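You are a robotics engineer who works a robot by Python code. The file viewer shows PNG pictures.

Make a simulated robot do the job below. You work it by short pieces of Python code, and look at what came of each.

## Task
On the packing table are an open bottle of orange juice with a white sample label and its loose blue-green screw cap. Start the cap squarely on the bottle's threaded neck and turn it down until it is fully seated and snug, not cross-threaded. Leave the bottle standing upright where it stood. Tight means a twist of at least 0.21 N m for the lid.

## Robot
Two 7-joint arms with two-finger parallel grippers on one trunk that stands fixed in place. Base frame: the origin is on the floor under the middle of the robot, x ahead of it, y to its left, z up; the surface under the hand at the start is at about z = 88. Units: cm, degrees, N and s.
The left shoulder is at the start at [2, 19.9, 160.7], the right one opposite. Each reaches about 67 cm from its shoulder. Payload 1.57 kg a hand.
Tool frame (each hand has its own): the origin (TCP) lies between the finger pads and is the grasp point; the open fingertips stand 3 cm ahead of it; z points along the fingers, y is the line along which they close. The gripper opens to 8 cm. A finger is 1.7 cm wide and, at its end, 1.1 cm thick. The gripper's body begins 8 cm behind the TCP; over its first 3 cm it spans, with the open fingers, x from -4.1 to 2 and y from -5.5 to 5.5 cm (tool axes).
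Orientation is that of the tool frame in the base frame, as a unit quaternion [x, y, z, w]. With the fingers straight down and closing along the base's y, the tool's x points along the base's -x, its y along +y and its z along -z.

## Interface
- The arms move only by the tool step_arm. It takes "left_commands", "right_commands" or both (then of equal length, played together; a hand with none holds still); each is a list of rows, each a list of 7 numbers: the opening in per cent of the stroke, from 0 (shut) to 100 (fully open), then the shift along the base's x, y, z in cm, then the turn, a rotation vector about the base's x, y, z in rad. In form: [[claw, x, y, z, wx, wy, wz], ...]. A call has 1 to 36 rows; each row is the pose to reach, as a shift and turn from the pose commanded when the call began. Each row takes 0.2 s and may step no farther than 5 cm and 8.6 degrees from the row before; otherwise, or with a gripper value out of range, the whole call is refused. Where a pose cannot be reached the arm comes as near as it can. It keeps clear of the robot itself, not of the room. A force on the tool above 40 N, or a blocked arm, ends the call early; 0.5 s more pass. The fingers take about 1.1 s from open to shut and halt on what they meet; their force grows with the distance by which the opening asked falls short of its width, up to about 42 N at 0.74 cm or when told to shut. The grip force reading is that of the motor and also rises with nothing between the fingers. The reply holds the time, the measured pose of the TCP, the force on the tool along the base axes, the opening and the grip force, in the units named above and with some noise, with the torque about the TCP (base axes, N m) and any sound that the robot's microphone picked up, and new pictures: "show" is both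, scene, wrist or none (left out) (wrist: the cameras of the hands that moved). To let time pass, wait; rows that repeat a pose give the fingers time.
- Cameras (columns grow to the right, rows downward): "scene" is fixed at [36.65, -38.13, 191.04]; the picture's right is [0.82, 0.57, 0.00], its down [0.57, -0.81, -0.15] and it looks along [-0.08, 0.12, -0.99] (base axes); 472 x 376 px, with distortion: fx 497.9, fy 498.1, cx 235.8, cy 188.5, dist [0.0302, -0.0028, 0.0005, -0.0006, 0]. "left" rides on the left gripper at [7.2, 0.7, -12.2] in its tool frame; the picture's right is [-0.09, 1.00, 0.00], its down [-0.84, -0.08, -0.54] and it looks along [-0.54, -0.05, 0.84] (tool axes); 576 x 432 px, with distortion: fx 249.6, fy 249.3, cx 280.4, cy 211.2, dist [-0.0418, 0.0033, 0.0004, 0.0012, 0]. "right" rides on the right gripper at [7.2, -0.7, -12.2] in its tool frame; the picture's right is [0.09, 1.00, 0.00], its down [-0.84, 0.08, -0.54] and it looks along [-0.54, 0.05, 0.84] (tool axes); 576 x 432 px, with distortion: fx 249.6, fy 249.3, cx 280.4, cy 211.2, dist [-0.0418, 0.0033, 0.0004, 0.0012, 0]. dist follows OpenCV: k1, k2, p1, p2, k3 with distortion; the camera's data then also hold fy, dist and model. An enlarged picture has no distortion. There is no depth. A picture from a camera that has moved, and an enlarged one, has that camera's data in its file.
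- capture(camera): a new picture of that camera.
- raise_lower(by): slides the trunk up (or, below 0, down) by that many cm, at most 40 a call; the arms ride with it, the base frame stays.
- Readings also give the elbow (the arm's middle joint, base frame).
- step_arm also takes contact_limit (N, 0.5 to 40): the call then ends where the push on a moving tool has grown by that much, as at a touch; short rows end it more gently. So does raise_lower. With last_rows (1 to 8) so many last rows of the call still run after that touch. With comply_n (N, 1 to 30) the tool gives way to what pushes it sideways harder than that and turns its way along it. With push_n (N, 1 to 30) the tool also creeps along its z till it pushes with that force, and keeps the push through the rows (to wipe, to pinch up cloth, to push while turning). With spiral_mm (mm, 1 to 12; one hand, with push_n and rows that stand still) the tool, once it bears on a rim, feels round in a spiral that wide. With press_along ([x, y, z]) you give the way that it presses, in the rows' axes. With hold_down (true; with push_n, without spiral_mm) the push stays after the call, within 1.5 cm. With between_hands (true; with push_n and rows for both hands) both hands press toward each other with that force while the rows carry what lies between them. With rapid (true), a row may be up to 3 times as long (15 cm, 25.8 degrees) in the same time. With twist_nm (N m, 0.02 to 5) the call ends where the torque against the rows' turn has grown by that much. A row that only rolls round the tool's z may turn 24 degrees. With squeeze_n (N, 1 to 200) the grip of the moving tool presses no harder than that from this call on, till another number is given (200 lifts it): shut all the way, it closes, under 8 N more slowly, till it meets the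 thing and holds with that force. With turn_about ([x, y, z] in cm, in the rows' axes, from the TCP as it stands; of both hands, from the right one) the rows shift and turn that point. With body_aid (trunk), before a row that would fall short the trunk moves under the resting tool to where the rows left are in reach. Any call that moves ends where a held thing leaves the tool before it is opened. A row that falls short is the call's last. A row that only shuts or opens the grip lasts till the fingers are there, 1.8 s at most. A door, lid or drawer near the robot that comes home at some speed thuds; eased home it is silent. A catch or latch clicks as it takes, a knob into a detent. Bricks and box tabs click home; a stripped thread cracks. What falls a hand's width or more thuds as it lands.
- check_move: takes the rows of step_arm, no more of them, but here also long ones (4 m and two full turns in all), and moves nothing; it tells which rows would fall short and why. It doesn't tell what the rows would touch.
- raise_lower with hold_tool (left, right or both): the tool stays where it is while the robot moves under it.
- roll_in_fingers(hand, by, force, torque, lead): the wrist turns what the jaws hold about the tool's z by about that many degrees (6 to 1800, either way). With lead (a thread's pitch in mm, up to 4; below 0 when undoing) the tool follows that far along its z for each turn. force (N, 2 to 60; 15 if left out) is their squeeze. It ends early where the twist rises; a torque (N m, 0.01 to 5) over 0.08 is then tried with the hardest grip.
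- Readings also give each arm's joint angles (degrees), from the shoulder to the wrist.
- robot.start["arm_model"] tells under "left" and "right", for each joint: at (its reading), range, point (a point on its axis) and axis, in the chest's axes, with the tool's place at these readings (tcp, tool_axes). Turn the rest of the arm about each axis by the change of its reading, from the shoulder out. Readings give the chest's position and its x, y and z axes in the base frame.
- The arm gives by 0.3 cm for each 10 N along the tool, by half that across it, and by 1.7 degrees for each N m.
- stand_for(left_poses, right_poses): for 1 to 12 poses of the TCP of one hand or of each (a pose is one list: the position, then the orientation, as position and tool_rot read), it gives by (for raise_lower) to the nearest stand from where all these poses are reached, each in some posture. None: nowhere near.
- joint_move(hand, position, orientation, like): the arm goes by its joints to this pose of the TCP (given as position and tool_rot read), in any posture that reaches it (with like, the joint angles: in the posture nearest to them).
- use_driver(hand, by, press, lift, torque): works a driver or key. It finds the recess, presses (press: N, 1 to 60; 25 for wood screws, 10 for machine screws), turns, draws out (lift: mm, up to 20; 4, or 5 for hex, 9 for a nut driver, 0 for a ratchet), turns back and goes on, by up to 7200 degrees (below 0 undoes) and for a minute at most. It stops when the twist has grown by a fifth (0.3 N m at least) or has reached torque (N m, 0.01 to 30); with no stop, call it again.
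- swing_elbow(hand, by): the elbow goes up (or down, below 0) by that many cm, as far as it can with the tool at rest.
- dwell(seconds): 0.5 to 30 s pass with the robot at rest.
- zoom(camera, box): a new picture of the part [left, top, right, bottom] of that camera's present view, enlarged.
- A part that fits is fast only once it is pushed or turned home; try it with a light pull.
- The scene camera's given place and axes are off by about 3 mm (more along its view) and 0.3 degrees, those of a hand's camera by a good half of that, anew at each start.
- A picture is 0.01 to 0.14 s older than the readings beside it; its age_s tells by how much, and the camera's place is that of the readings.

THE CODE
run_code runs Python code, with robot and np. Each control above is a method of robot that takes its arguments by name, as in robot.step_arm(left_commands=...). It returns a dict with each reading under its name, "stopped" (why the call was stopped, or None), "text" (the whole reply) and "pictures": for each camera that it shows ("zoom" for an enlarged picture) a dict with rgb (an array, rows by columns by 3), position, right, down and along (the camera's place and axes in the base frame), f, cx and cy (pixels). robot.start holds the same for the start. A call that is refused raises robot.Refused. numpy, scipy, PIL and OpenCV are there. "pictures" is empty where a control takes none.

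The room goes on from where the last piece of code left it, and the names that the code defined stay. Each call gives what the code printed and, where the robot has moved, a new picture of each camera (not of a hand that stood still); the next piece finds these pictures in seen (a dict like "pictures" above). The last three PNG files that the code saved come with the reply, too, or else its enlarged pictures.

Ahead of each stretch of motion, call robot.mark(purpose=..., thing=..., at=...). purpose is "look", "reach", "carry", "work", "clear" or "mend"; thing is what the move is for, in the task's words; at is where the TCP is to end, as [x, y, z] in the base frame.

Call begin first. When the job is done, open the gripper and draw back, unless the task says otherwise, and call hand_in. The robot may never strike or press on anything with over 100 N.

Request:
begin()

```text
The code runs in /workdir/runs/start0.
clock: 0.0
left_position: [39.6, 29.44, 125.43]
left_tool_rot: [0.0, 1.0, 0.0, 0.0]
left_ft_force: [-0.5, -0.1, 0.0]
left_moment: [-0.01, -0.01, 0.02]
left_grip_width: 8.0
left_grasp_force: 0.1
left_joint angles: [44.3, 35.7, -38.1, 66.2, 49.4, -91.8, 12.9]
left_elbow: [17.84, 32.4, 147.23]
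right_position: [22.59, -32.15, 123.01]
right_tool_rot: [-0.001, 1.0, -0.001, 0.0]
right_ft_force: [-0.1, -0.2, -0.1]
right_moment: [0.0, -0.04, -0.01]
right_grip_width: 8.01
right_grasp_force: 0.0
right_joint angles: [-12.3, 50.2, -3.3, 114.9, 47.5, -91.8, 20.8]
right_elbow: [1.43, -38.05, 145.19]
trunk travel left (down, up): [-98.2, 25.8]
chest position: [0.06, 0.04, 160.69]
chest axes: [[1.0, 0.0, 0.0], [0.0, 1.0, 0.0], [0.0, 0.0, 1.0]]
at 0 s; pictures: scene, right, left
```

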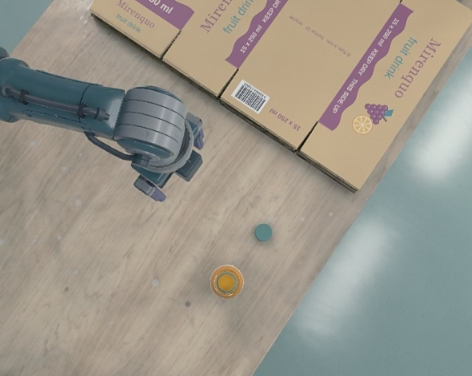

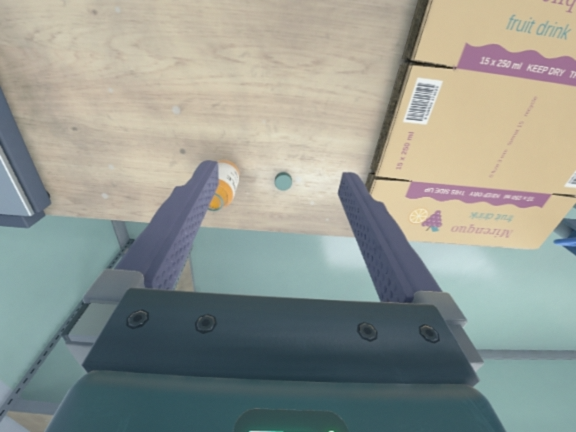

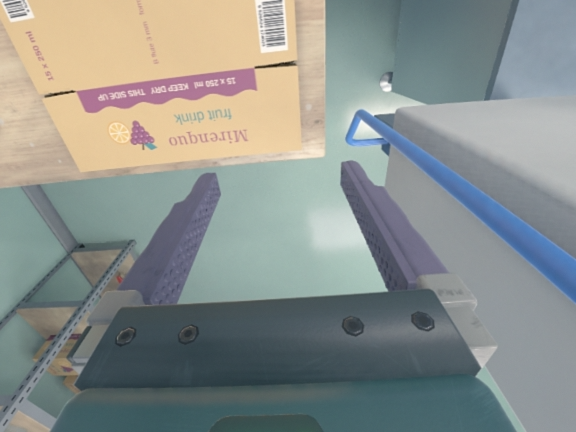

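```python
s=robot.start
for k,v in s.items():
    if k not in('pictures',): print(k, v)
for c,p in s['pictures'].items():
    print(c,{k:v for k,v in p.items() if k!='rgb'})
z1=robot.zoom(camera='scene',box=[190,210,290,310])
z2=robot.zoom(camera='right',box=[190,140,310,230])
```

```text
stopped None
text clock: 0.0
left_position: [39.6, 29.44, 125.43]
left_tool_rot: [0.0, 1.0, 0.0, 0.0]
left_ft_force: [-0.5, -0.1, 0.0]
left_moment: [-0.01, -0.01, 0.02]
left_grip_width: 8.0
left_grasp_force: 0.1
left_joint angles: [44.3, 35.7, -38.1, 66.2, 49.4, -91.8, 12.9]
left_elbow: [17.84, 32.4, 147.23]
right_position: [22.59, -32.15, 123.01]
right_tool_rot: [-0.001, 1.0, -0.001, 0.0]
right_ft_force: [-0.1, -0.2, -0.1]
right_moment: [0.0, -0.04, -0.01]
right_grip_width: 8.01
right_grasp_force: 0.0
right_joint angles: [-12.3, 50.2, -3.3, 114.9, 47.5, -91.8, 20.8]
right_elbow: [1.43, -38.05, 145.19]
trunk travel left (down, up): [-98.2, 25.8]
chest position: [0.06, 0.04, 160.69]
chest axes: [[1.0, 0.0, 0.0], [0.0, 1.0, 0.0], [0.0, 0.0, 1.0]]
clock 0.0
left_position [39.6, 29.44, 125.43]
left_tool_rot [0.0, 1.0, 0.0, 0.0]
left_ft_force [-0.5, -0.1, 0.0]
left_moment [-0.01, -0.01, 0.02]
left_grip_width 8.0
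left_grasp_force 0.1
left_joint angles [44.3, 35.7, -38.1, 66.2, 49.4, -91.8, 12.9]
left_elbow [17.84, 32.4, 147.23]
right_position [22.59, -32.15, 123.01]
right_tool_rot [-0.001, 1.0, -0.001, 0.0]
right_ft_force [-0.1, -0.2, -0.1]
right_moment [0.0, -0.04, -0.01]
right_grip_width 8.01
right_grasp_force 0.0
right_joint angles [-12.3, 50.2, -3.3, 114.9, 47.5, -91.8, 20.8]
right_elbow [1.43, -38.05, 145.19]
trunk travel left (down, up) [-98.2, 25.8]
chest position [0.06, 0.04, 160.69]
chest axes [[1.0, 0.0, 0.0], [0.0, 1.0, 0.0], [0.0, 0.0, 1.0]]
arm_model {'left': {'at': [44.26, 35.66, -38.08, 66.2, 49.42, -91.84, 12.91], 'range': [[-66.0, 170.0], [-23.0, 147.0], [-147.0, 147.0], [2.0, 144.0], [-164.0, 164.0], [-115.0, 115.0], [-172.0, 172.0]], 'point': [[2.0, 13.78, 0.0], [2.0, 19.89, 0.0], [6.07, 24.08, -4.18], [17.7, 32.53, -13.16], [25.08, 32.88, -14.63], [39.71, 29.52, -14.15], [39.71, 29.52, -19.65]], 'axis': [[0.0, -1.0, 0.0], [0.7162, 0.0, 0.6979], [-0.567, -0.5829, 0.5819], [-0.1215, -0.6396, -0.7591], [-0.9742, 0.2232, -0.0322], [-0.2233, -0.9747, 0.0001], [0.0, 0.0001, 1.0]], 'slides': [False, False, False, False, False, False, False], 'tcp': [39.71, 29.52, -35.15], 'tool_axes': [[-1.0, -0.0001, 0.0], [-0.0001, 1.0, -0.0001], [0.0, -0.0001, -1.0]]}, 'right': {'at': [-12.34, 50.23, -3.3, 114.9, 47.47, -91.77, 20.85], 'range': [[-66.0, 170.0], [-23.0, 147.0], [-147.0, 147.0], [2.0, 144.0], [-164.0, 164.0], [-115.0, 115.0], [-172.0, 172.0]], 'point': [[2.0, -13.78, 0.0], [2.0, -19.89, 0.0], [1.02, -25.41, -4.48], [1.26, -38.18, -15.62], [8.6, -37.44, -17.17], [22.61, -32.08, -16.72], [22.61, -32.09, -22.22]], 'axis': [[0.0, -1.0, 0.0], [-0.9769, 0.0, 0.2137], [-0.1367, -0.7686, -0.625], [0.2202, -0.6387, 0.7373], [0.9336, 0.3571, 0.0304], [0.3572, -0.934, 0.001],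 [-0.0001, -0.0011, -1.0]], 'slides': [False, False, False, False, False, False, False], 'tcp': [22.61, -32.11, -37.72], 'tool_axes': [[-1.0, -0.0014, 0.0001], [-0.0014, 1.0, -0.0011], [-0.0001, -0.0011, -1.0]]}}
scene {'position': array([ 36.65, -38.13, 191.04]), 'right': array([0.8204, 0.5719, 0.    ]), 'down': array([ 0.5658, -0.8117, -0.1452]), 'along': array([-0.083 ,  0.1191, -0.9894]), 'f': 497.9, 'cx': 235.8, 'cy': 188.5, 'fy': 498.1, 'dist': array([ 0.0302, -0.0028,  0.0005, -0.0006,  0.    ]), 'model': 'radial', 'age_s': 0.038}
right {'position': array([ 15.49, -32.82, 135.18]), 'right': array([-0.094 ,  0.9956, -0.0018]), 'down': array([0.8359, 0.08  , 0.543 ]), 'along': array([ 0.5407,  0.0496, -0.8398]), 'f': 249.6, 'cx': 280.4, 'cy': 211.2, 'fy': 249.3, 'dist': array([-0.0418,  0.0033,  0.0004,  0.0012,  0.    ]), 'model': 'radial', 'age_s': 0.032}
left {'position': array([ 32.55,  30.06, 137.73]), 'right': array([9.290e-02, 9.957e-01, 1.000e-04]), 'down': array([ 0.8364, -0.0781,  0.5425]), 'along': array([ 0.5401, -0.0503, -0.8401]), 'f': 249.6, 'cx': 280.4, 'cy': 211.2, 'fy': 249.3, 'dist': array([-0.0418,  0.0033,  0.0004,  0.0012,  0.    ]), 'model': 'radial', 'age_s': 0.023}
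at 0 s; pictures: 002_zoom.png, 003_zoom.png
```

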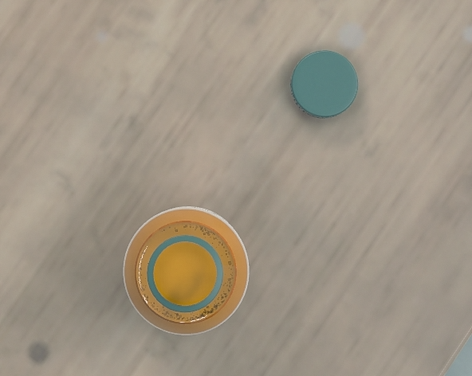

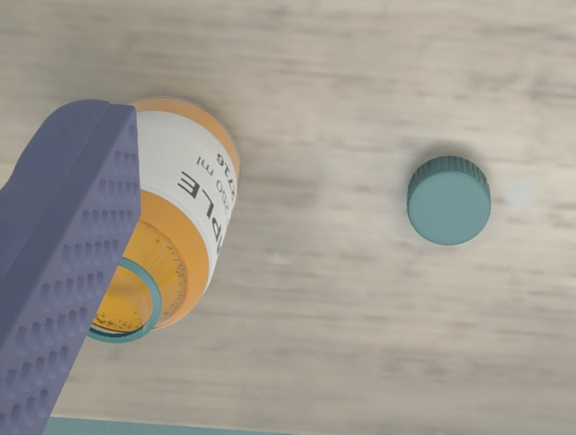

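```python
import cv2
from PIL import Image
from scipy.spatial.transform import Rotation as Rot
def meta(p): return {k:(np.round(v,4).tolist() if hasattr(v,'shape') else v) for k,v in p.items() if k!='rgb'}
def ray(p,u,v):
    x=(u-p['cx'])/p['f']; y=(v-p['cy'])/p.get('fy',p['f'])
    if p.get('dist') is not None:
        x,y=cv2.undistortPoints(np.array([[[x,y]]],float),np.eye(3),np.array(p['dist'],float))[0,0]
    d=np.array(p['along'])+x*np.array(p['right'])+y*np.array(p['down'])
    return np.array(p['position'],float),d/np.linalg.norm(d)
def onz(p,u,v,z):
    o,d=ray(p,u,v); return o+d*(z-o[2])/d[2]
def proj(p,P):
    P=np.atleast_2d(P)-np.array(p['position'])
    c=np.stack([P@np.array(p['right']),P@np.array(p['down']),P@np.array(p['along'])],1)
    x=c[:,0]/c[:,2]; y=c[:,1]/c[:,2]
    if p.get('dist') is not None:
        k1,k2,p1,p2,k3=p['dist']; r2=x*x+y*y; q=1+k1*r2+k2*r2*r2
        x,y=x*q+2*p1*x*y+p2*(r2+2*x*x), y*q+p1*(r2+2*y*y)+2*p2*x*y
    return np.stack([p['cx']+p['f']*x,p['cy']+p.get('fy',p['f'])*y],1)
def tri(*rs):
    A=np.zeros((3,3));b=np.zeros(3)
    for o,d in rs:
        M=np.eye(3)-np.outer(d,d);A+=M;b+=M@o
    P=np.linalg.solve(A,b)
    return P,[float(np.linalg.norm(np.cross(P-o,d))) for o,d in rs]
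def Z(cam,box):
    return robot.zoom(camera=cam,box=box)['pictures']['zoom']
a=z1['pictures']['zoom'];b=z2['pictures']['zoom']
print(meta(a),meta(b))
print('cap top',tri(ray(a,325,83.5),ray(b,449,207)))
print('neck top',tri(ray(a,185,273.5),ray(b,116,298)))
sc=Z('scene',[238,212,288,252]); sb=Z('scene',[196,258,256,306])
print(meta(sc),meta(sb))
rb=Z('right',[192,155,272,215])
```

```text
{'position': [36.65, -38.13, 191.04], 'right': [0.8204, 0.5719, 0.0], 'down': [0.5658, -0.8117, -0.1452], 'along': [-0.083, 0.1191, -0.9894], 'f': 1878.5, 'cx': 220.0, 'cy': -81.2, 'age_s': 0.038} {'position': [15.49, -32.82, 135.18], 'right': [-0.094, 0.9956, -0.0018], 'down': [0.8359, 0.08, 0.543], 'along': [0.5407, 0.0496, -0.8398], 'f': 1187.4, 'cx': 434.6, 'cy': 343.8, 'age_s': 0.032}
cap top (array([ 37.9093285 , -30.10286346,  89.54981046]), [0.06453406618940238, 0.06453406618939847])
neck top (array([ 37.45898582, -42.03737535,  99.70586381]), [0.12545991841622653, 0.12545991841622575])
{'position': [36.65, -38.13, 191.04], 'right': [0.8204, 0.5719, 0.0], 'down': [0.5658, -0.8117, -0.1452], 'along': [-0.083, 0.1191, -0.9894], 'f': 4692.5, 'cx': -20.8, 'cy': -221.4, 'age_s': 0.038} {'position': [36.65, -38.13, 191.04], 'right': [0.8204, 0.5719, 0.0], 'down': [0.5658, -0.8117, -0.1452], 'along': [-0.083, 0.1191, -0.9894], 'f': 3917.0, 'cx': 312.8, 'cy': -546.1, 'age_s': 0.038}
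at 0 s; pictures: 004_zoom.png, 005_zoom.png, 006_zoom.png
```

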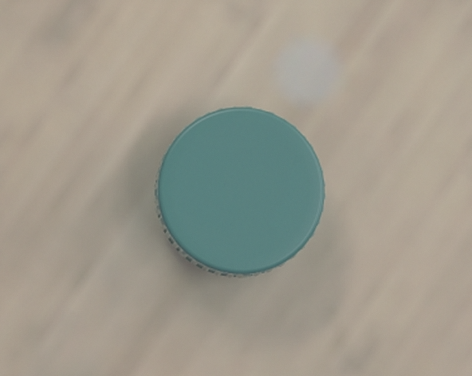

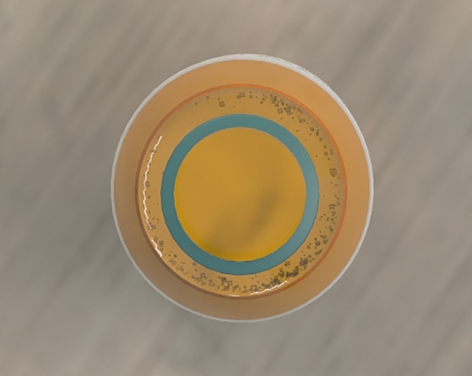

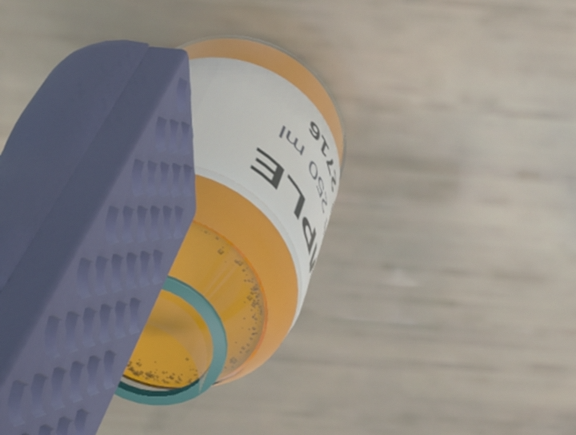

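```python
def quat_yaw(y): return (Rot.from_euler('z',y,degrees=True)*Rot.from_quat([0,1,0,0])).as_quat().tolist()
r=robot.stand_for(right_poses=[[37.9,-30.1,91.2]+quat_yaw(140),[37.4,-42,102.5]+quat_yaw(140),[37.4,-42,102.5]+quat_yaw(-170),[37.4,-42,108]+quat_yaw(140)])
print(r['text'])
# can the left hand hold the bottle where it stands?
for pitch in (0,20,40):
    d=np.array([35.4,-61.9,0]);d/=np.linalg.norm(d)
    zt=d*np.cos(np.radians(pitch))+np.array([0,0,-np.sin(np.radians(pitch))]); yt=np.cross(d,[0,0,1.]); xt=np.cross(yt,zt)
    q=Rot.from_matrix(np.stack([xt,yt,zt],1)).as_quat().tolist()
    print(pitch,robot.stand_for(left_poses=[(np.array([37.4,-42,95])-zt*1.5).tolist()+q])['text'])
S0=Z('scene',[0,0,472,376])
g=Z('scene',[100,90,240,210])
l0=Z('left',[20,0,340,200])
P=s['pictures']
print('carton corner',tri(ray(P['scene'],358,190),ray(P['left'],81,171)))
print('carton gap',tri(ray(P['scene'],301,152),ray(P['left'],43,96),ray(P['right'],375,177)))
print('lemon',tri(ray(P['scene'],362,124),ray(P['left'],120,132),ray(P['right'],418,217)))
```

```text
by: -40.0
0 by: None
20 by: None
40 by: None
carton corner (array([ 48.62323527, -12.36869543,  91.72592383]), [0.04340267856736911, 0.043402678567370526])
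carton gap (array([ 34.48727374, -12.48067448,  91.04873222]), [0.48166997698634667, 0.2833928551693056, 0.24933018201409946])
lemon (array([41.98803165, -0.71885236, 91.7665975 ]), [0.29401608825798353, 0.09578979344842133, 0.3247063012752271])
at 0 s; pictures: scene, 011_zoom.png, 012_zoom.png, 013_zoom.png
```

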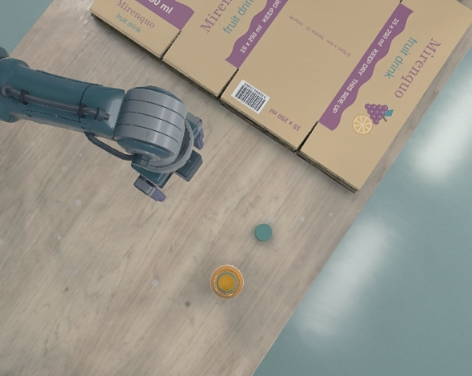

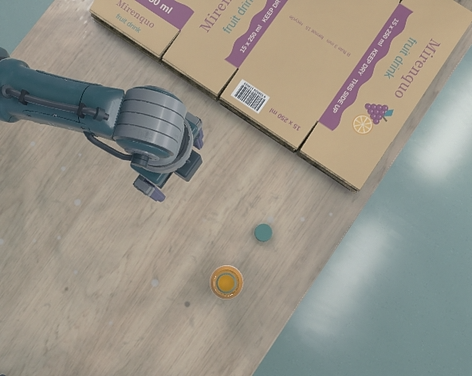

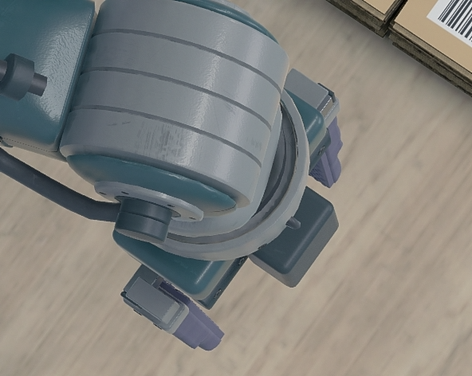

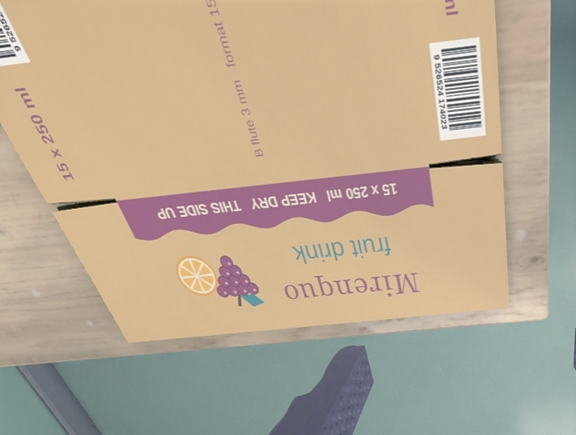

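```python
for ps in ([37.9,-30.1,91.2]+quat_yaw(140),[37.9,-30.1,91.2]+quat_yaw(90),[37.4,-42,102.5]+quat_yaw(140),[37.4,-42,102.5]+quat_yaw(-170),[37.4,-42,102.5]+quat_yaw(0),[37.4,-42,108]+quat_yaw(140)):
    print(np.round(ps,2),robot.stand_for(right_poses=[ps])['text'])
from scipy.optimize import least_squares
AM=s['arm_model']
def fk(side,q):
    m=AM[side];R=np.eye(3);t=np.zeros(3);pts=[]
    for i in range(7):
        p=np.array(m['point'][i]);pts.append(R@p+t)
        Ri=Rot.from_rotvec(np.array(m['axis'][i])/np.linalg.norm(m['axis'][i])*np.radians(q[i]-m['at'][i])).as_matrix()
        t=R@(p-Ri@p)+t;R=R@Ri
    return R@np.array(m['tcp'])+t,R@np.array(m['tool_axes']).T,pts
def ik(side,P,yaw,chestz,q0):
    Rt=Rot.from_quat(quat_yaw(yaw)).as_matrix();Pt=np.array(P)-[0,0,chestz]
    rg=np.array(AM[side]['range'])
    def f(q):
        p,R,_=fk(side,q);return np.r_[p-Pt,30*Rot.from_matrix(R@Rt.T).as_rotvec(),0.001*(q-q0)[:6]]
    o=least_squares(f,np.clip(q0,rg[:,0]+.1,rg[:,1]-.1),bounds=(rg[:,0],rg[:,1]));return o.x,np.linalg.norm(o.fun[:6]),fk(side,o.x)[2][3]+[0,0,chestz]
for cz in (135,132.7,130):
    q=np.array(AM['right']['at'])
    for P_,y,c in (([37.9,-30.1,126],130,160.7),([37.9,-30.1,98],130,cz),([37.9,-30.1,91.2],130,cz),([37.4,-42,108],130,cz),([37.4,-42,103],130,cz),([37.4,-42,103],0,cz),([37.4,-42,103],-150,cz)):
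        q,e,el=ik('right',P_,y,c,q);print(c,P_,y,q.round(0),round(e,2),el.round(0))
    q,e,el=ik('left',[39.6,29.44,125.43],0,cz,np.array(AM['left']['at']));print('left',q.round(0),round(e,2),el.round(0))
print(robot.check_move(right_commands=[[72,15.3,2.05,3,0,0,np.radians(130)]])['text'])
```

```text
[ 37.9  -30.1   91.2   -0.94   0.34   0.     0.  ] by: -50.0
[ 37.9  -30.1   91.2   -0.71   0.71   0.     0.  ] by: -50.0
[ 37.4  -42.   102.5   -0.94   0.34   0.     0.  ] by: -40.0
[ 3.740e+01 -4.200e+01  1.025e+02  1.000e+00  9.000e-02  0.000e+00
  0.000e+00] by: -40.0
[ 37.4 -42.  102.5   0.    1.    0.    0. ] by: -40.0
[ 37.4  -42.   108.    -0.94   0.34   0.     0.  ] by: -30.0
160.7 [37.9, -30.1, 126] 130 [  34.   31.  -19.   75.   36. -101. -123.] 0.0 [ 16. -31. 145.]
135 [37.9, -30.1, 98] 130 [  33.   29.  -19.   70.   35.  -97. -124.] 0.0 [ 16. -31. 119.]
135 [37.9, -30.1, 91.2] 130 [  34.   24.  -21.   51.   31.  -81. -130.] 0.0 [ 16. -29. 118.]
135 [37.4, -42, 108] 130 [  46.   43.  -11.   62.   39. -107. -142.] 0.0 [ 17. -36. 124.]
135 [37.4, -42, 103] 130 [  42.   40.  -11.   55.   37.  -98. -144.] 0.0 [ 16. -35. 123.]
135 [37.4, -42, 103] 0 [ 42.  40. -11.  55.  37. -98. -14.] 0.0 [ 16. -35. 123.]
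135 [37.4, -42, 103] -150 [ 42.  40. -11.  55.  37. -98. 136.] 0.0 [ 16. -35. 123.]
left [  94.   46.  -68.   71.   84. -115.   25.] 0.0 [ 20.  35. 137.]
160.7 [37.9, -30.1, 126] 130 [  34.   31.  -19.   75.   36. -101. -123.] 0.0 [ 16. -31. 145.]
132.7 [37.9, -30.1, 98] 130 [  34.   31.  -19.   75.   36. -101. -123.] 0.0 [ 16. -31. 117.]
132.7 [37.9, -30.1, 91.2] 130 [  33.   26.  -20.   59.   32.  -87. -128.] 0.0 [ 16. -30. 116.]
132.7 [37.4, -42, 108] 130 [  48.   44.  -11.   63.   39. -111. -142.] 0.0 [ 17. -36. 123.]
132.7 [37.4, -42, 103] 130 [  43.   42.  -11.   59.   38. -103. -143.] 0.0 [ 16. -35. 121.]
132.7 [37.4, -42, 103] 0 [  43.   42.  -11.   59.   38. -103.  -13.] 0.0 [ 16. -35. 121.]
132.7 [37.4, -42, 103] -150 [  43.   42.  -11.   59.   38. -103.  137.] 0.0 [ 16. -35. 121.]
left [ 102.   45.  -75.   68.   89. -115.   23.] 0.0 [ 20.  35. 137.]
160.7 [37.9, -30.1, 126] 130 [  34.   31.  -19.   75.   36. -101. -123.] 0.0 [ 16. -31. 145.]
130 [37.9, -30.1, 98] 130 [  36.   32.  -18.   79.   38. -106. -121.] 0.0 [ 16. -32. 115.]
130 [37.9, -30.1, 91.2] 130 [  33.   28.  -20.   67.   34.  -93. -125.] 0.0 [ 16. -30. 113.]
130 [37.4, -42, 108] 130 [  52.   45.  -13.   64.   41. -115. -141.] 0.0 [ 17. -36. 121.]
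130 [37.4, -42, 103] 130 [  46.   44.  -12.   62.   40. -107. -142.] 0.0 [ 16. -36. 120.]
130 [37.4, -42, 103] 0 [  46.   44.  -12.   62.   40. -107.  -12.] 0.0 [ 16. -36. 120.]
130 [37.4, -42, 103] -150 [  46.   44.  -12.   62.   40. -107.  138.] 0.0 [ 16. -36. 120.]
left [ 110.   43.  -83.   62.   94. -115.   21.] 0.0 [ 20.  34. 137.]
every row is in reach
at 0 s; pictures: scene
```

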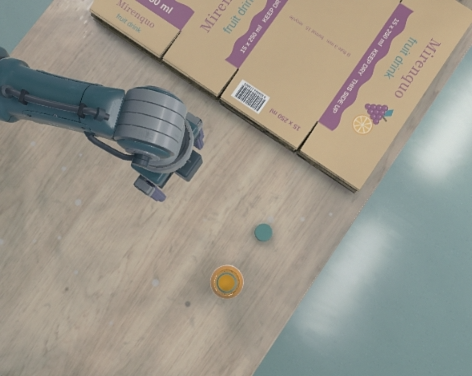

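```python
n1=Z('right',[196,180,244,220])
c1=Z('right',[260,163,308,199])
def enh(p,name,k=2.5,sig=25):
    im=p['rgb'].astype(np.float32);bl=cv2.GaussianBlur(im,(0,0),sig);im=cv2.GaussianBlur(im,(0,0),0.8)
    Image.fromarray(np.clip(bl+(im-bl)*k,0,255).astype(np.uint8)).resize((im.shape[1]*2,im.shape[0]*2),Image.BICUBIC).save(name)
enh(n1,'n1.png');enh(c1,'c1.png',1.5)
print(meta(n1),meta(c1))
```

```text
{'position': [15.49, -32.82, 135.18], 'right': [-0.094, 0.9956, -0.0018], 'down': [0.8359, 0.08, 0.543], 'along': [0.5407, 0.0496, -0.8398], 'f': 2697.6, 'cx': 944.1, 'cy': 339.5, 'age_s': 0.032} {'position': [15.49, -32.82, 135.18], 'right': [-0.094, 0.9956, -0.0018], 'down': [0.8359, 0.08, 0.543], 'along': [0.5407, 0.0496, -0.8398], 'f': 2987.6, 'cx': 245.2, 'cy': 580.1, 'age_s': 0.032}
at 0 s; pictures: n1.png, c1.png
```

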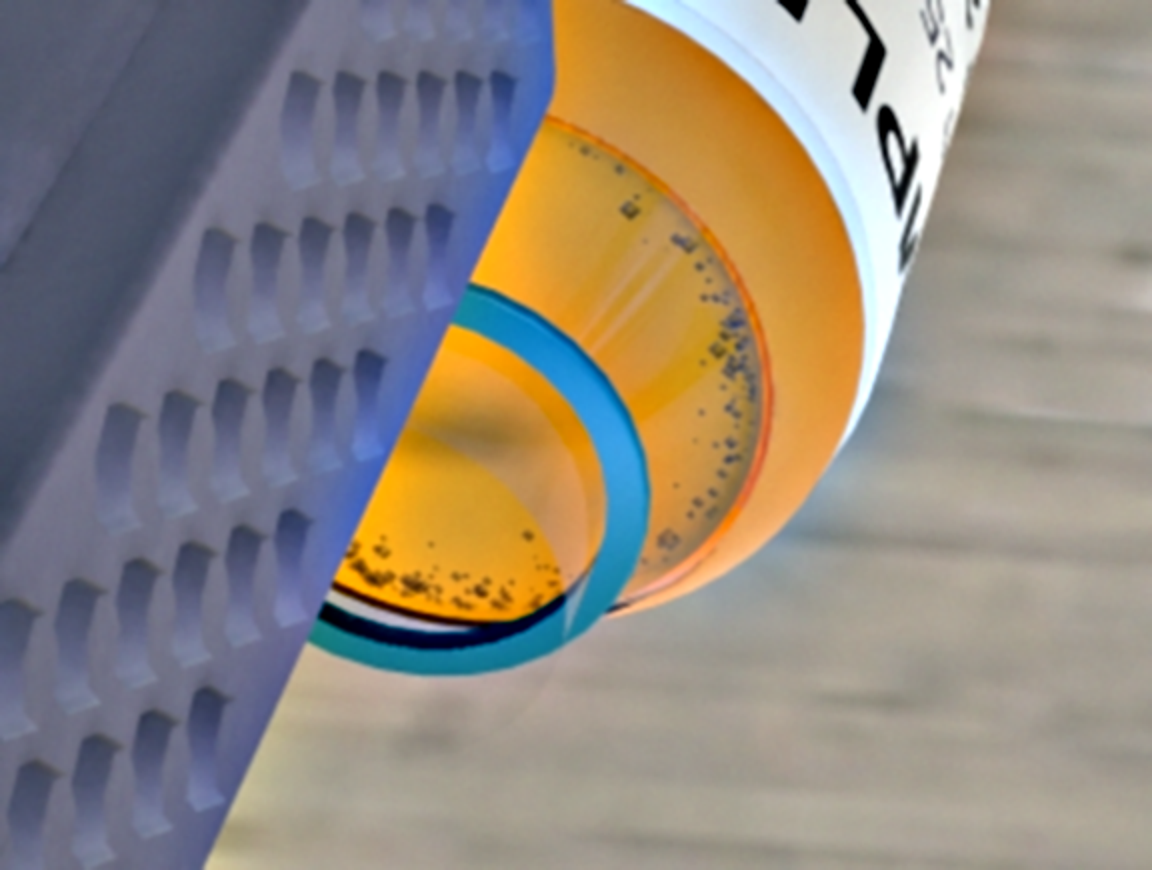

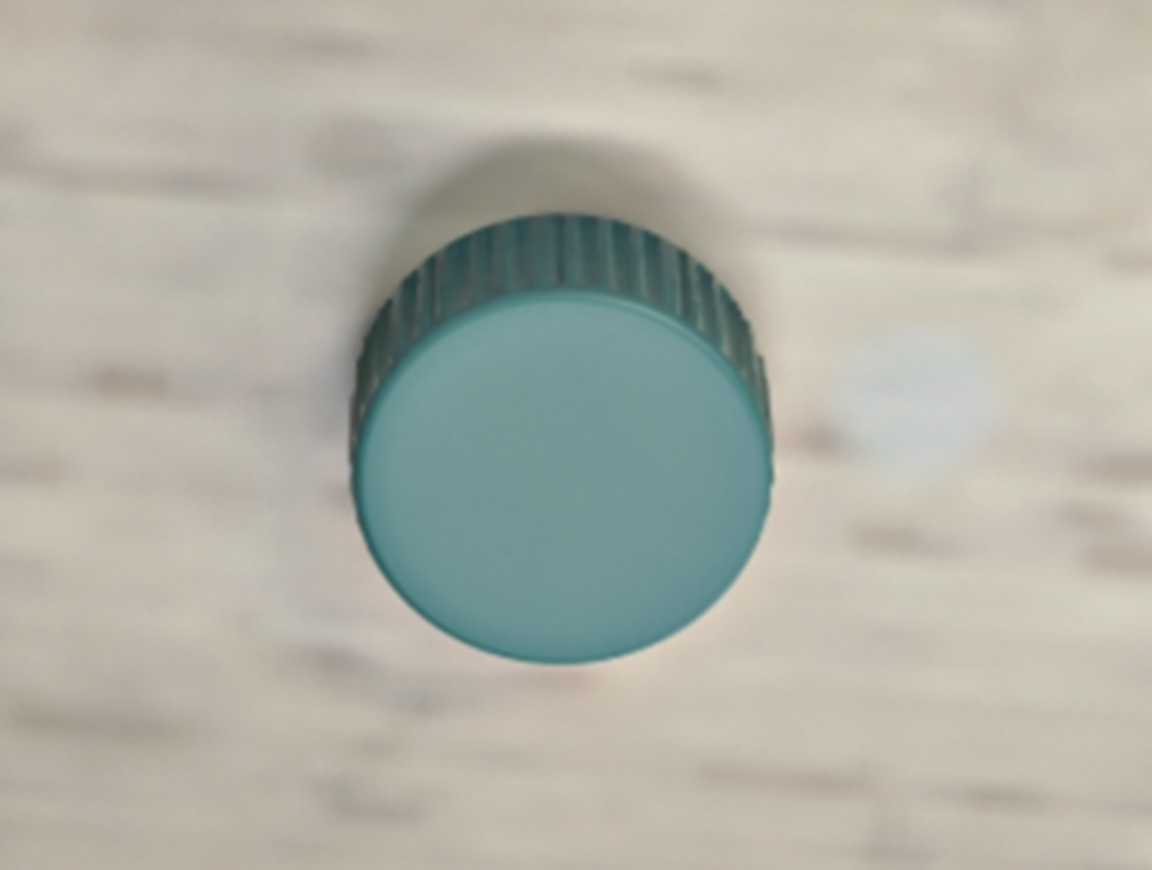

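```python
def prof(n,ramp=3):
    v=np.ones(n)
    for i in range(min(ramp,n//2)): v[i]=v[n-1-i]=(i+1)/(ramp+1)
    return np.cumsum(v)/v.sum()
cmd=np.array([22.6,-32.15,123.0]); yaw=0.
tgt=np.array([37.9,-30.1,125.0])
rows=[[100-28*t,*((tgt-cmd)*t),0,0,np.radians(135)*t] for t in prof(19)]
print(robot.check_move(right_commands=rows)['text'])
robot.mark(purpose='reach',thing='blue-green screw cap',at=[37.9,-30.1,91.3])
r=robot.step_arm(right_commands=rows);print(r['text'])
cmd=tgt;yaw=135.
r1=r
```

```text
every row is in reach
clock: 4.3
left_position: [39.6, 29.44, 125.44]
left_tool_rot: [0.0, 1.0, 0.0, 0.0]
left_ft_force: [0.0, 0.4, -0.4]
left_moment: [0.02, 0.02, -0.01]
left_grip_width: 8.0
left_grasp_force: 0.1
left_joint angles: [44.3, 35.7, -38.1, 66.2, 49.4, -91.8, 12.9]
left_elbow: [17.84, 32.4, 147.23]
right_position: [38.0, -30.11, 124.86]
right_tool_rot: [0.924, -0.382, 0.0, 0.0]
right_ft_force: [0.0, -0.3, 0.7]
right_moment: [-0.02, -0.02, 0.01]
right_grip_width: 5.78
right_grasp_force: 0.0
right_joint angles: [42.4, 42.0, -44.0, 73.0, 55.6, -88.6, -117.7]
right_elbow: [16.15, -34.38, 147.93]
right joints allow a turn about the tool's z of: [350.0, -60.0]
trunk travel left (down, up): [-98.2, 25.8]
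chest position: [0.06, 0.04, 160.69]
chest axes: [[1.0, 0.0, 0.0], [0.0, 1.0, 0.0], [0.0, 0.0, 1.0]]
at 4 s; pictures: scene, right
```

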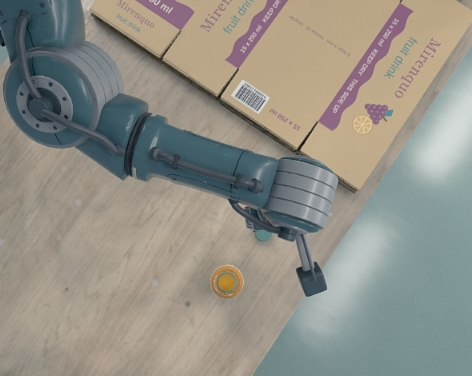

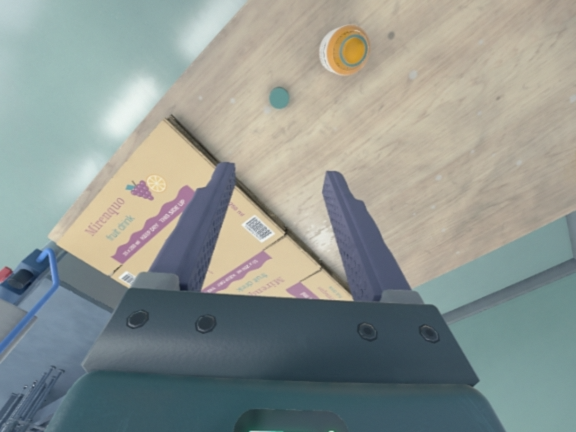

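```python
V1=dict(full=seen['right'],cap=Z('right',[243,71,315,125]),bot=Z('right',[300,14,396,86]),r=r1)
V1['wide']=Z('right',[230,0,470,180])
r=robot.raise_lower(by=-25.5);print(r['text']);r2=r
cmd=cmd+[0,0,-25.5]
```

```text
clock: 8.0
left_position: [39.71, 29.36, 100.03]
left_tool_rot: [0.0, 1.0, 0.0, 0.0]
left_ft_force: [0.1, -0.6, -0.2]
left_moment: [-0.04, 0.01, 0.0]
left_grip_width: 8.0
left_grasp_force: 0.0
left_joint angles: [44.2, 35.6, -37.9, 66.3, 49.3, -92.0, 12.9]
left_elbow: [17.74, 32.74, 121.81]
right_position: [37.77, -29.99, 99.43]
right_tool_rot: [0.924, -0.383, 0.0, 0.0]
right_ft_force: [0.3, 0.9, 0.2]
right_moment: [0.01, 0.0, 0.0]
right_grip_width: 5.78
right_grasp_force: 0.0
right_joint angles: [42.2, 41.9, -43.5, 73.1, 55.3, -88.9, -117.8]
right_elbow: [16.45, -34.34, 122.31]
trunk travel left (down, up): [-72.7, 51.3]
chest position: [-0.02, 0.05, 135.2]
chest axes: [[1.0, 0.0, 0.0], [0.0, 1.0, 0.0], [0.0, 0.0, 1.0]]
at 8 s; pictures: scene, right, left, 028_zoom.png, 029_zoom.png, 030_zoom.png
```

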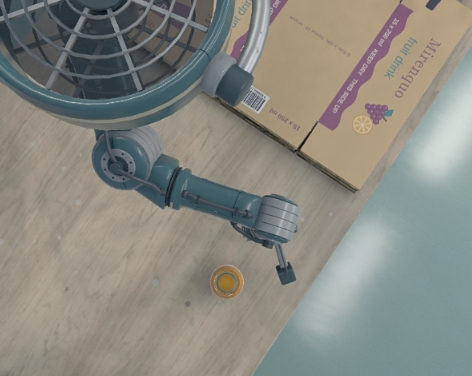

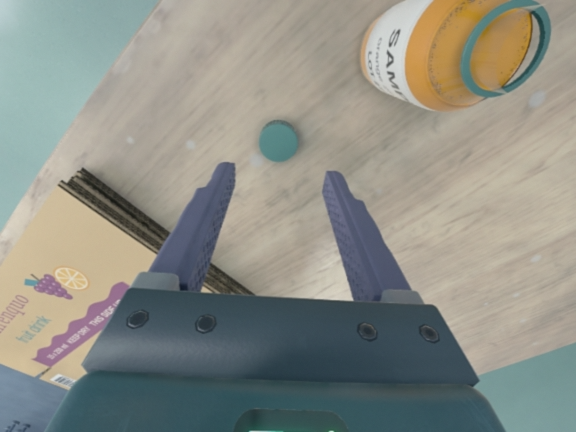

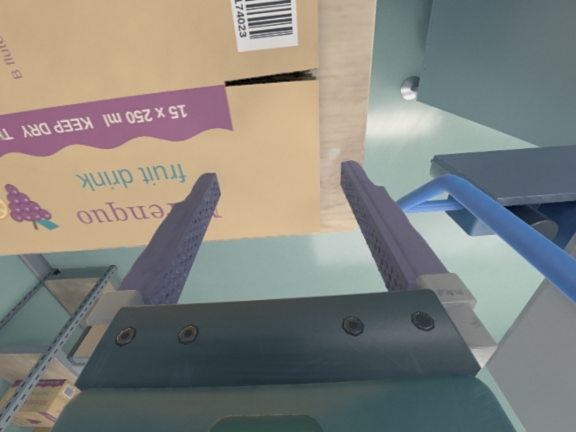

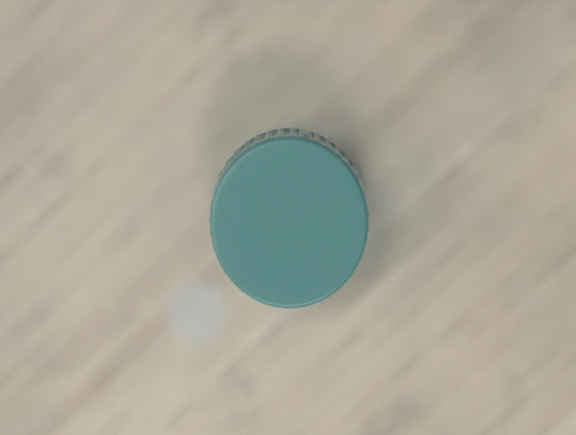

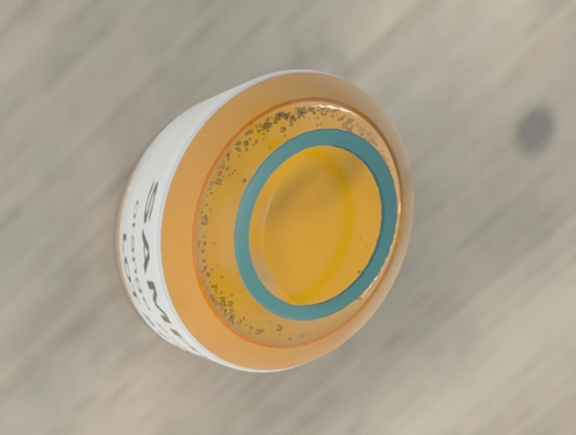

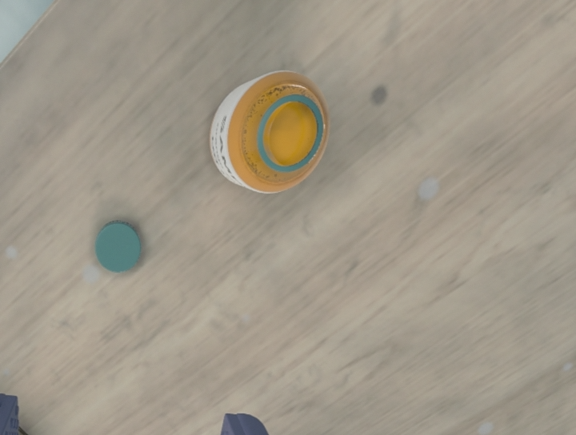

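```python
V2=dict(full=seen['right'],cap=Z('right',[235,108,323,174]),bot=Z('right',[416,0,576,120]),r=r2)
V2['wide']=Z('right',[340,0,576,177]);V2['tips']=Z('right',[200,110,370,237])
def teal(p):
    im=cv2.GaussianBlur(p['rgb'].astype(np.float32),(0,0),1.0)
    return ((im[...,1]-im[...,0])>10)&((im[...,2]-im[...,1])<18)
def outline(p,near):
    m=teal(p).astype(np.uint8);cs,_=cv2.findContours(m,cv2.RETR_EXTERNAL,cv2.CHAIN_APPROX_NONE)
    u=proj(p,near)[0]
    cs=[c[:,0].astype(float) for c in cs if len(c)>150]
    return min(cs,key=lambda c:np.linalg.norm(c.mean(0)-u))
th=np.linspace(0,2*np.pi,180,endpoint=False)
def circ(x,y,z,r): return np.stack([x+r*np.cos(th),y+r*np.sin(th),np.full_like(th,z)],1)
def supp(pts,ang): return (pts@np.stack([np.cos(ang),np.sin(ang)])).max(0)
A36=np.radians(np.arange(0,360,10))
def cyl_res(p,c,x,y,zt,r,h,ang=A36):
    uv=proj(p,np.r_[circ(x,y,zt,r),circ(x,y,zt-h,r)])
    dep=(np.array([x,y,zt])-p['position'])@p['along']
    return (supp(uv,ang)-supp(c,ang)-0.4)*dep/p['f']
capv=[sc,c1,V1['cap'],V2['cap']];capc=[outline(p,[37.9,-30.1,89.5]) for p in capv]
for p,c in zip(capv,capc):
    o=least_squares(lambda v:cyl_res(p,c,v[0],v[1],89.5,v[2],1.5),[37.9,-30.1,1.8],loss='soft_l1',f_scale=.02);print('cap',o.x.round(3),o.fun.std().round(3),p['position'])
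o=least_squares(lambda v:np.concatenate([cyl_res(p,c,*v) for p,c in zip(capv,capc)]),[37.9,-30.1,89.5,1.8,1.5]);print(o.x.round(3),o.fun.std())
rv=[sb,n1,V1['bot'],V2['bot']];rc=[]
for p in rv:
    m=cv2.morphologyEx(teal(p).astype(np.uint8),cv2.MORPH_OPEN,np.ones((3,3)));yy,xx=np.nonzero(m);rc.append(np.stack([xx,yy],1).astype(float))
ra=[A36,np.radians(np.arange(-60,105,5)),A36,np.radians(np.arange(-20,230,8))]
for p,c,an in zip(rv,rc,ra):
    o=least_squares(lambda v:cyl_res(p,c,v[0],v[1],100.,v[2],.3,an),[37.4,-42,1.8],loss='soft_l1',f_scale=.02);print('ring',o.x.round(3),o.fun.std().round(3))
o=least_squares(lambda v:np.concatenate([cyl_res(p,c,*v,an) for p,c,an in zip(rv,rc,ra)]),[37.4,-42,100,1.8,.3]);print(o.x.round(3),o.fun.std())
enh(V2['bot'],'b2.png',2);Image.fromarray(V2['cap']['rgb']).save('c2.png');Image.fromarray(V2['tips']['rgb']).save('t2.png')
```

```text
cap [ 37.895 -30.014   1.801] 0.018 [ 36.65 -38.13 191.04]
cap [ 38.001 -30.177   1.787] 0.006 [ 15.49 -32.82 135.18]
cap [ 38.199 -29.942   1.784] 0.014 [ 43.39 -34.61 137.  ]
cap [ 38.022 -30.055   1.788] 0.012 [ 43.33 -34.71 111.68]
[ 38.034 -30.037  89.377   1.8     1.429] 0.09680729149064207
ring [ 37.41  -42.156   1.799] 0.004
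ring [ 37.508 -42.04    1.697] 0.008
ring [ 37.731 -41.903   1.759] 0.013
ring [ 37.572 -41.95    1.71 ] 0.018
[ 3.7544e+01 -4.2078e+01  9.9707e+01  1.7930e+00  4.8000e-02] 0.09900513899336194
at 8 s; pictures: b2.png, c2.png, t2.png
```

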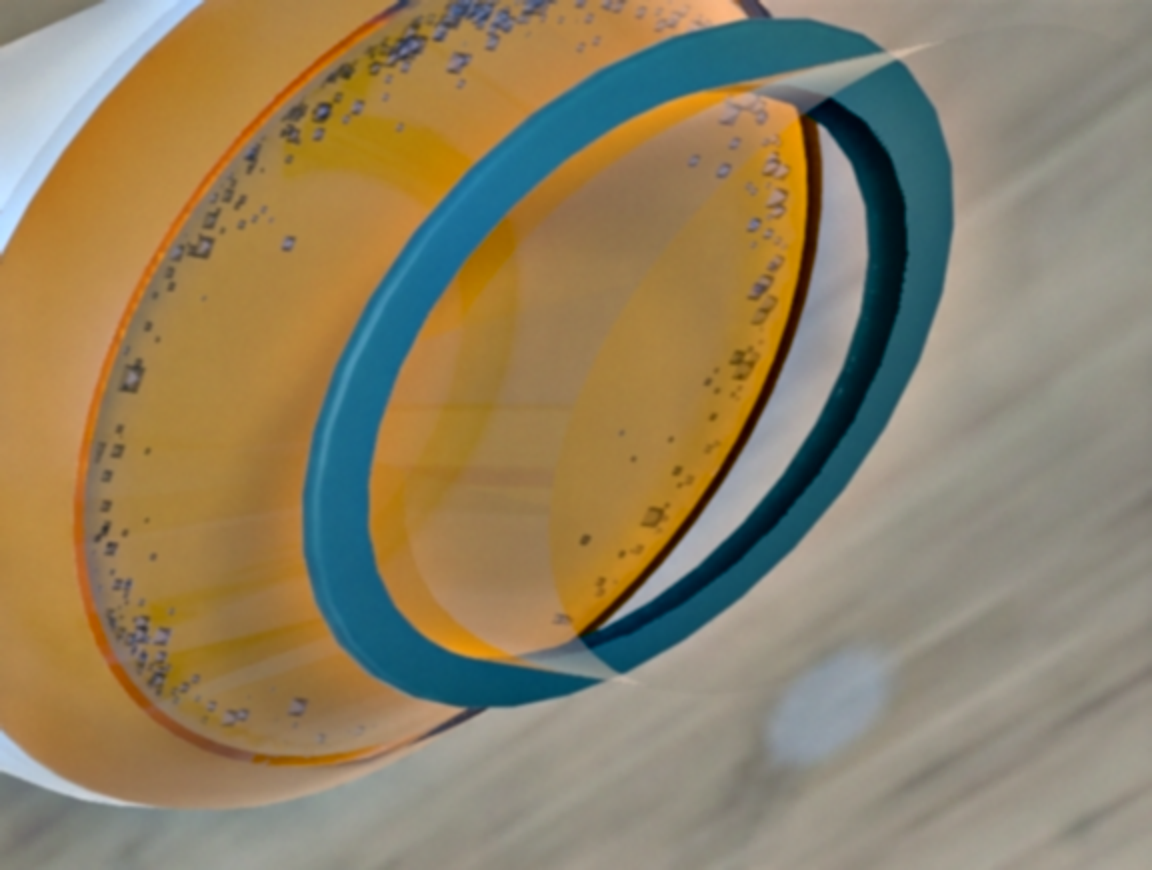

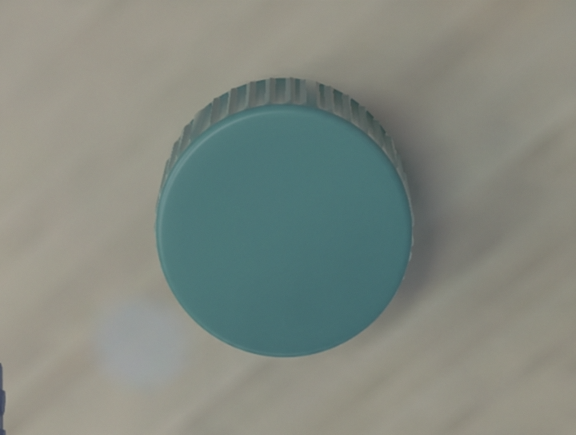

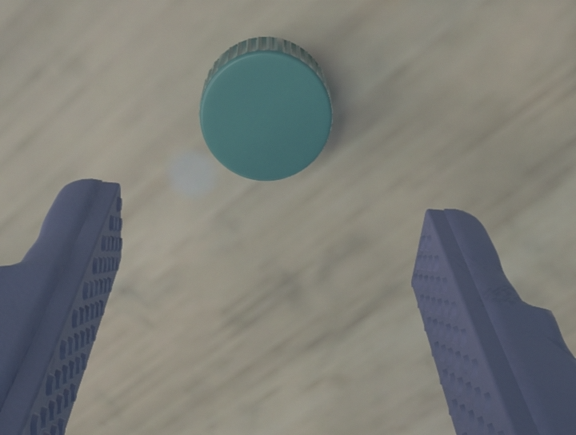

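```python
def pose(r): return np.array(r['right_position']),Rot.from_quat(r['right_tool_rot']).as_matrix()
def intool(p,r):
    T,R=pose(r);q=dict(p);q['position']=R.T@(np.array(p['position'])-T)
    for k in('right','down','along'):q[k]=R.T@np.array(p[k])
    return q
tp=intool(V2['tips'],r2);print(meta(tp))
print(meta(intool(V1['cap'],r1)));print(meta(intool(c1,s)))
for u,v,y in((120,184,-2.89),(122,258,-2.89),(428,209,2.89),(412,283,2.89)):
    o,d=ray(tp,u,v);print((o+d*(y-o[1])/d[1]).round(2),(o+d*(3-o[2])/d[2]).round(2))
fl=Z('right',[204,154,260,196]);fr=Z('right',[304,162,360,204])
enh(fl,'fl.png',2);enh(fr,'fr.png',2)
print(meta(fl),meta(fr))
for i in range(4):
    rr=robot.capture(camera='right');print(rr['text'][:200],rr['pictures']['right']['position'])
```

```text
{'position': [7.2688, -0.5976, -12.25], 'right': [0.0927, 0.9957, -0.0003], 'down': [-0.8363, 0.0778, -0.5428], 'along': [-0.5404, 0.0505, 0.8399], 'f': 835.4, 'cx': 272.8, 'cy': 345.8, 'age_s': 0.045}
{'position': [6.9941, -0.6198, -12.14], 'right': [0.0924, 0.9957, 0.0006], 'down': [-0.8364, 0.078, -0.5425], 'along': [-0.5403, 0.0496, 0.8401], 'f': 1946.8, 'cx': 299.9, 'cy': 1111.8, 'age_s': 0.04}
{'position': [7.1014, -0.6801, -12.1686], 'right': [0.092, 0.9958, -0.0002], 'down': [-0.8361, 0.0772, -0.5432], 'along': [-0.5408, 0.0502, 0.8397], 'f': 2987.6, 'cx': 245.2, 'cy': 580.1, 'age_s': 0.032}
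[ 1.09 -2.89  2.52] [ 0.89 -2.96  3.  ]
[-0.56 -2.89  2.72] [-0.71 -2.93  3.  ]
[1.22 2.89 2.29] [0.93 3.06 3.  ]
[-0.38  2.89  2.33] [-0.73  3.05  3.  ]
{'position': [43.33, -34.71, 111.68], 'right': [-0.6389, -0.7693, 0.0003], 'down': [-0.6461, 0.5367, 0.5428], 'along': [-0.4177, 0.3466, -0.8399], 'f': 2539.7, 'cx': 783.5, 'cy': 588.6, 'age_s': 0.045} {'position': [43.33, -34.71, 111.68], 'right': [-0.6389, -0.7693, 0.0003], 'down': [-0.6461, 0.5367, 0.5428], 'along': [-0.4177, 0.3466, -0.8399], 'f': 2547.8, 'cx': -240.7, 'cy': 507.3, 'age_s': 0.045}
taken [ 43.33 -34.71 111.68]
taken [ 43.33 -34.71 111.68]
taken [ 43.33 -34.71 111.68]
taken [ 43.33 -34.71 111.68]
at 8 s; pictures: fl.png, fr.png
```

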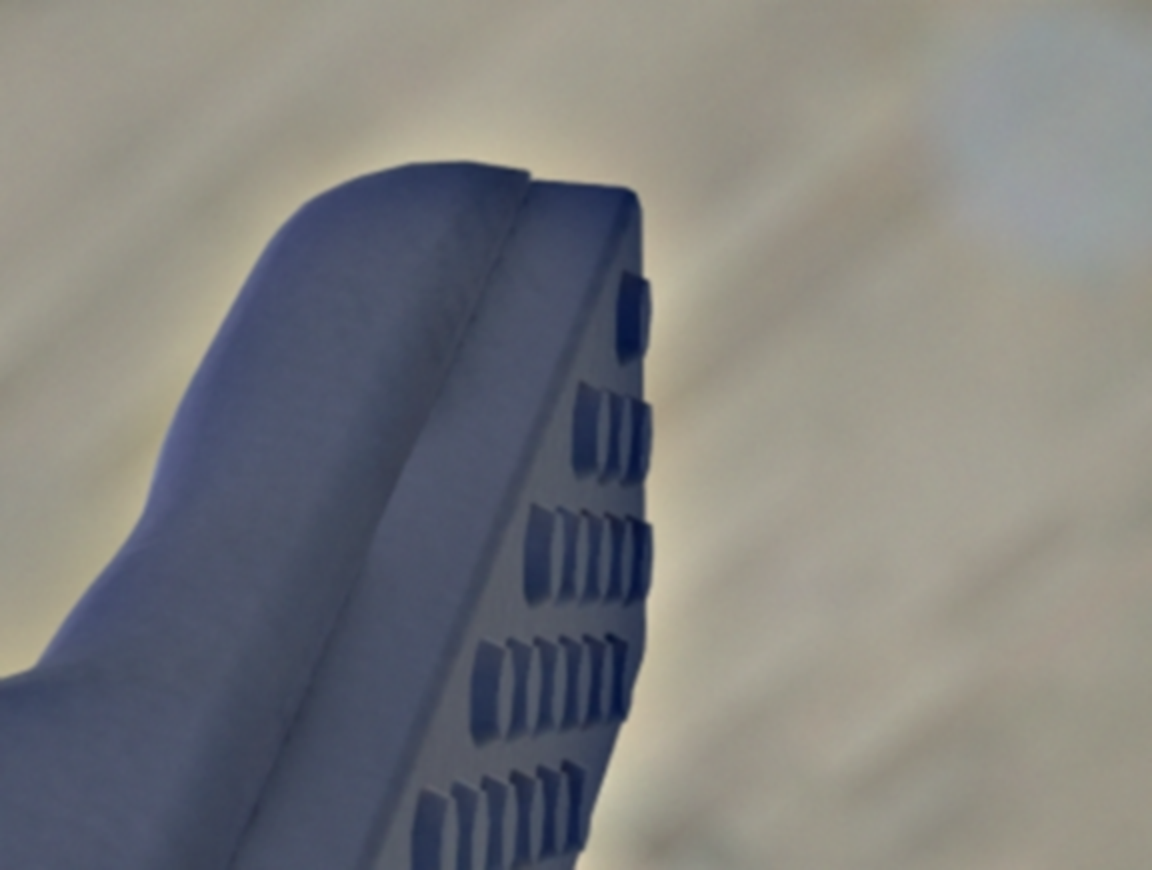

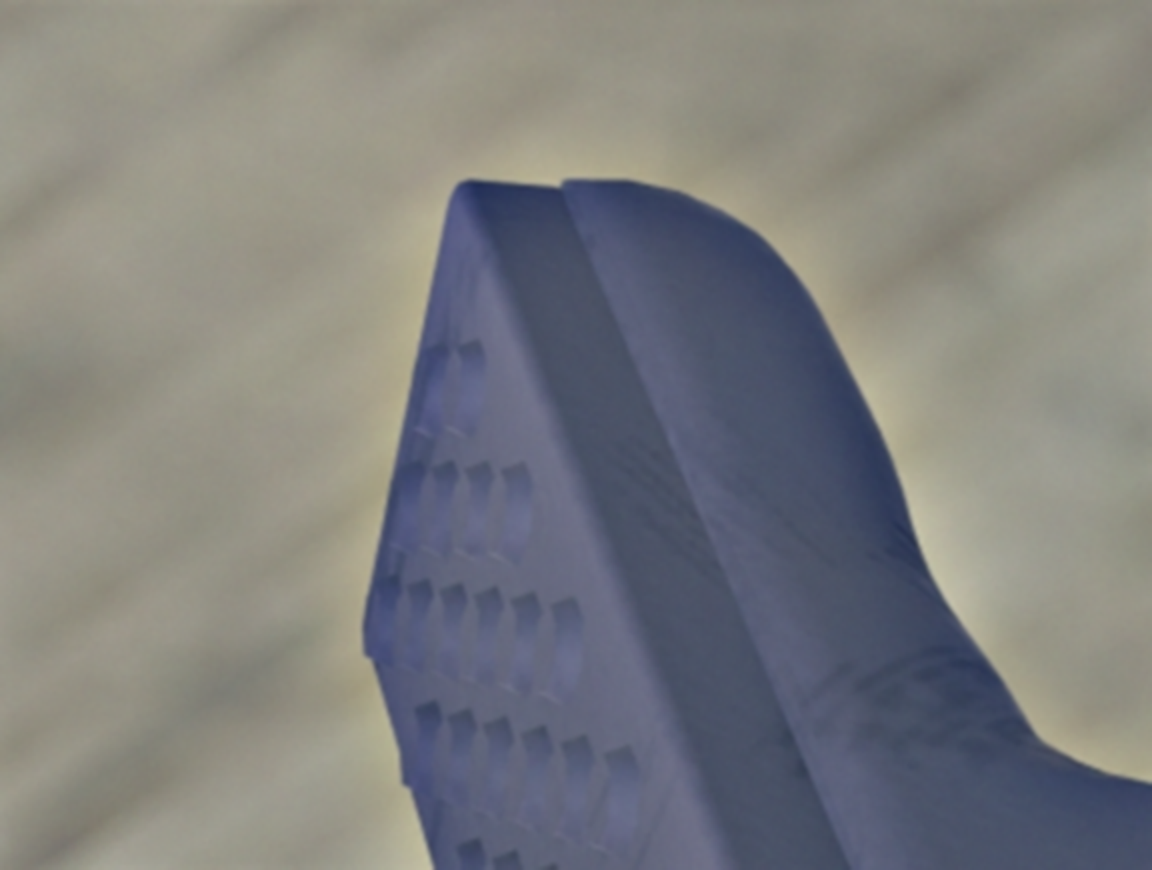

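```python
d=np.array([0.16,0.07,-8.35])
rows=[[72,*(d*t),0,0,0] for t in prof(6)]
print(robot.check_move(right_commands=rows)['text'])
r=robot.step_arm(right_commands=rows);r3=r
def show(r): print('\n'.join(l for l in r['text'].split('\n') if not l.startswith(('left_t','left_m','left_g','left_j','left_e','chest ax','trunk'))))
show(r);cmd=cmd+d
CT=dict(position=np.array([7.17,-0.65,-12.2]),right=np.array([0.0924,0.9957,0]),down=np.array([-0.8363,0.0777,-0.5428]),along=np.array([-0.5405,0.0501,0.8399]))
def T(p): q=dict(p);q.update(CT);return q
V3=dict(cap=Z('right',[215,125,345,222]),r=r3)
p=T(V3['cap']);c=outline(p,[0,0,2])
o=least_squares(lambda v:cyl_res(p,c,v[0],v[1],v[2],1.8,v[3]),[0,0,1.8,1.5],loss='soft_l1',f_scale=.02);print('cap in tool',o.x.round(3),o.fun.std().round(3),V3['cap']['position'])
```

```text
every row is in reach
clock: 9.6
left_position: [39.73, 29.36, 100.01]
left_ft_force: [-0.3, -0.2, -0.6]
right_position: [38.04, -29.9, 91.1]
right_tool_rot: [0.924, -0.383, -0.001, -0.001]
right_ft_force: [0.3, 0.6, 0.1]
right_moment: [0.0, -0.01, -0.01]
right_grip_width: 5.78
right_grasp_force: 0.1
right_joint angles: [40.8, 31.3, -46.5, 49.4, 51.4, -72.9, -127.1]
right_elbow: [17.23, -30.6, 120.24]
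right joints allow a turn about the tool's z of: [330.0, -50.0]
chest position: [-0.02, 0.05, 135.2]
cap in tool [0.116 0.094 3.068 1.43 ] 0.006 [ 43.53 -34.57 103.26]
at 10 s; pictures: scene, right, 045_zoom.png
```

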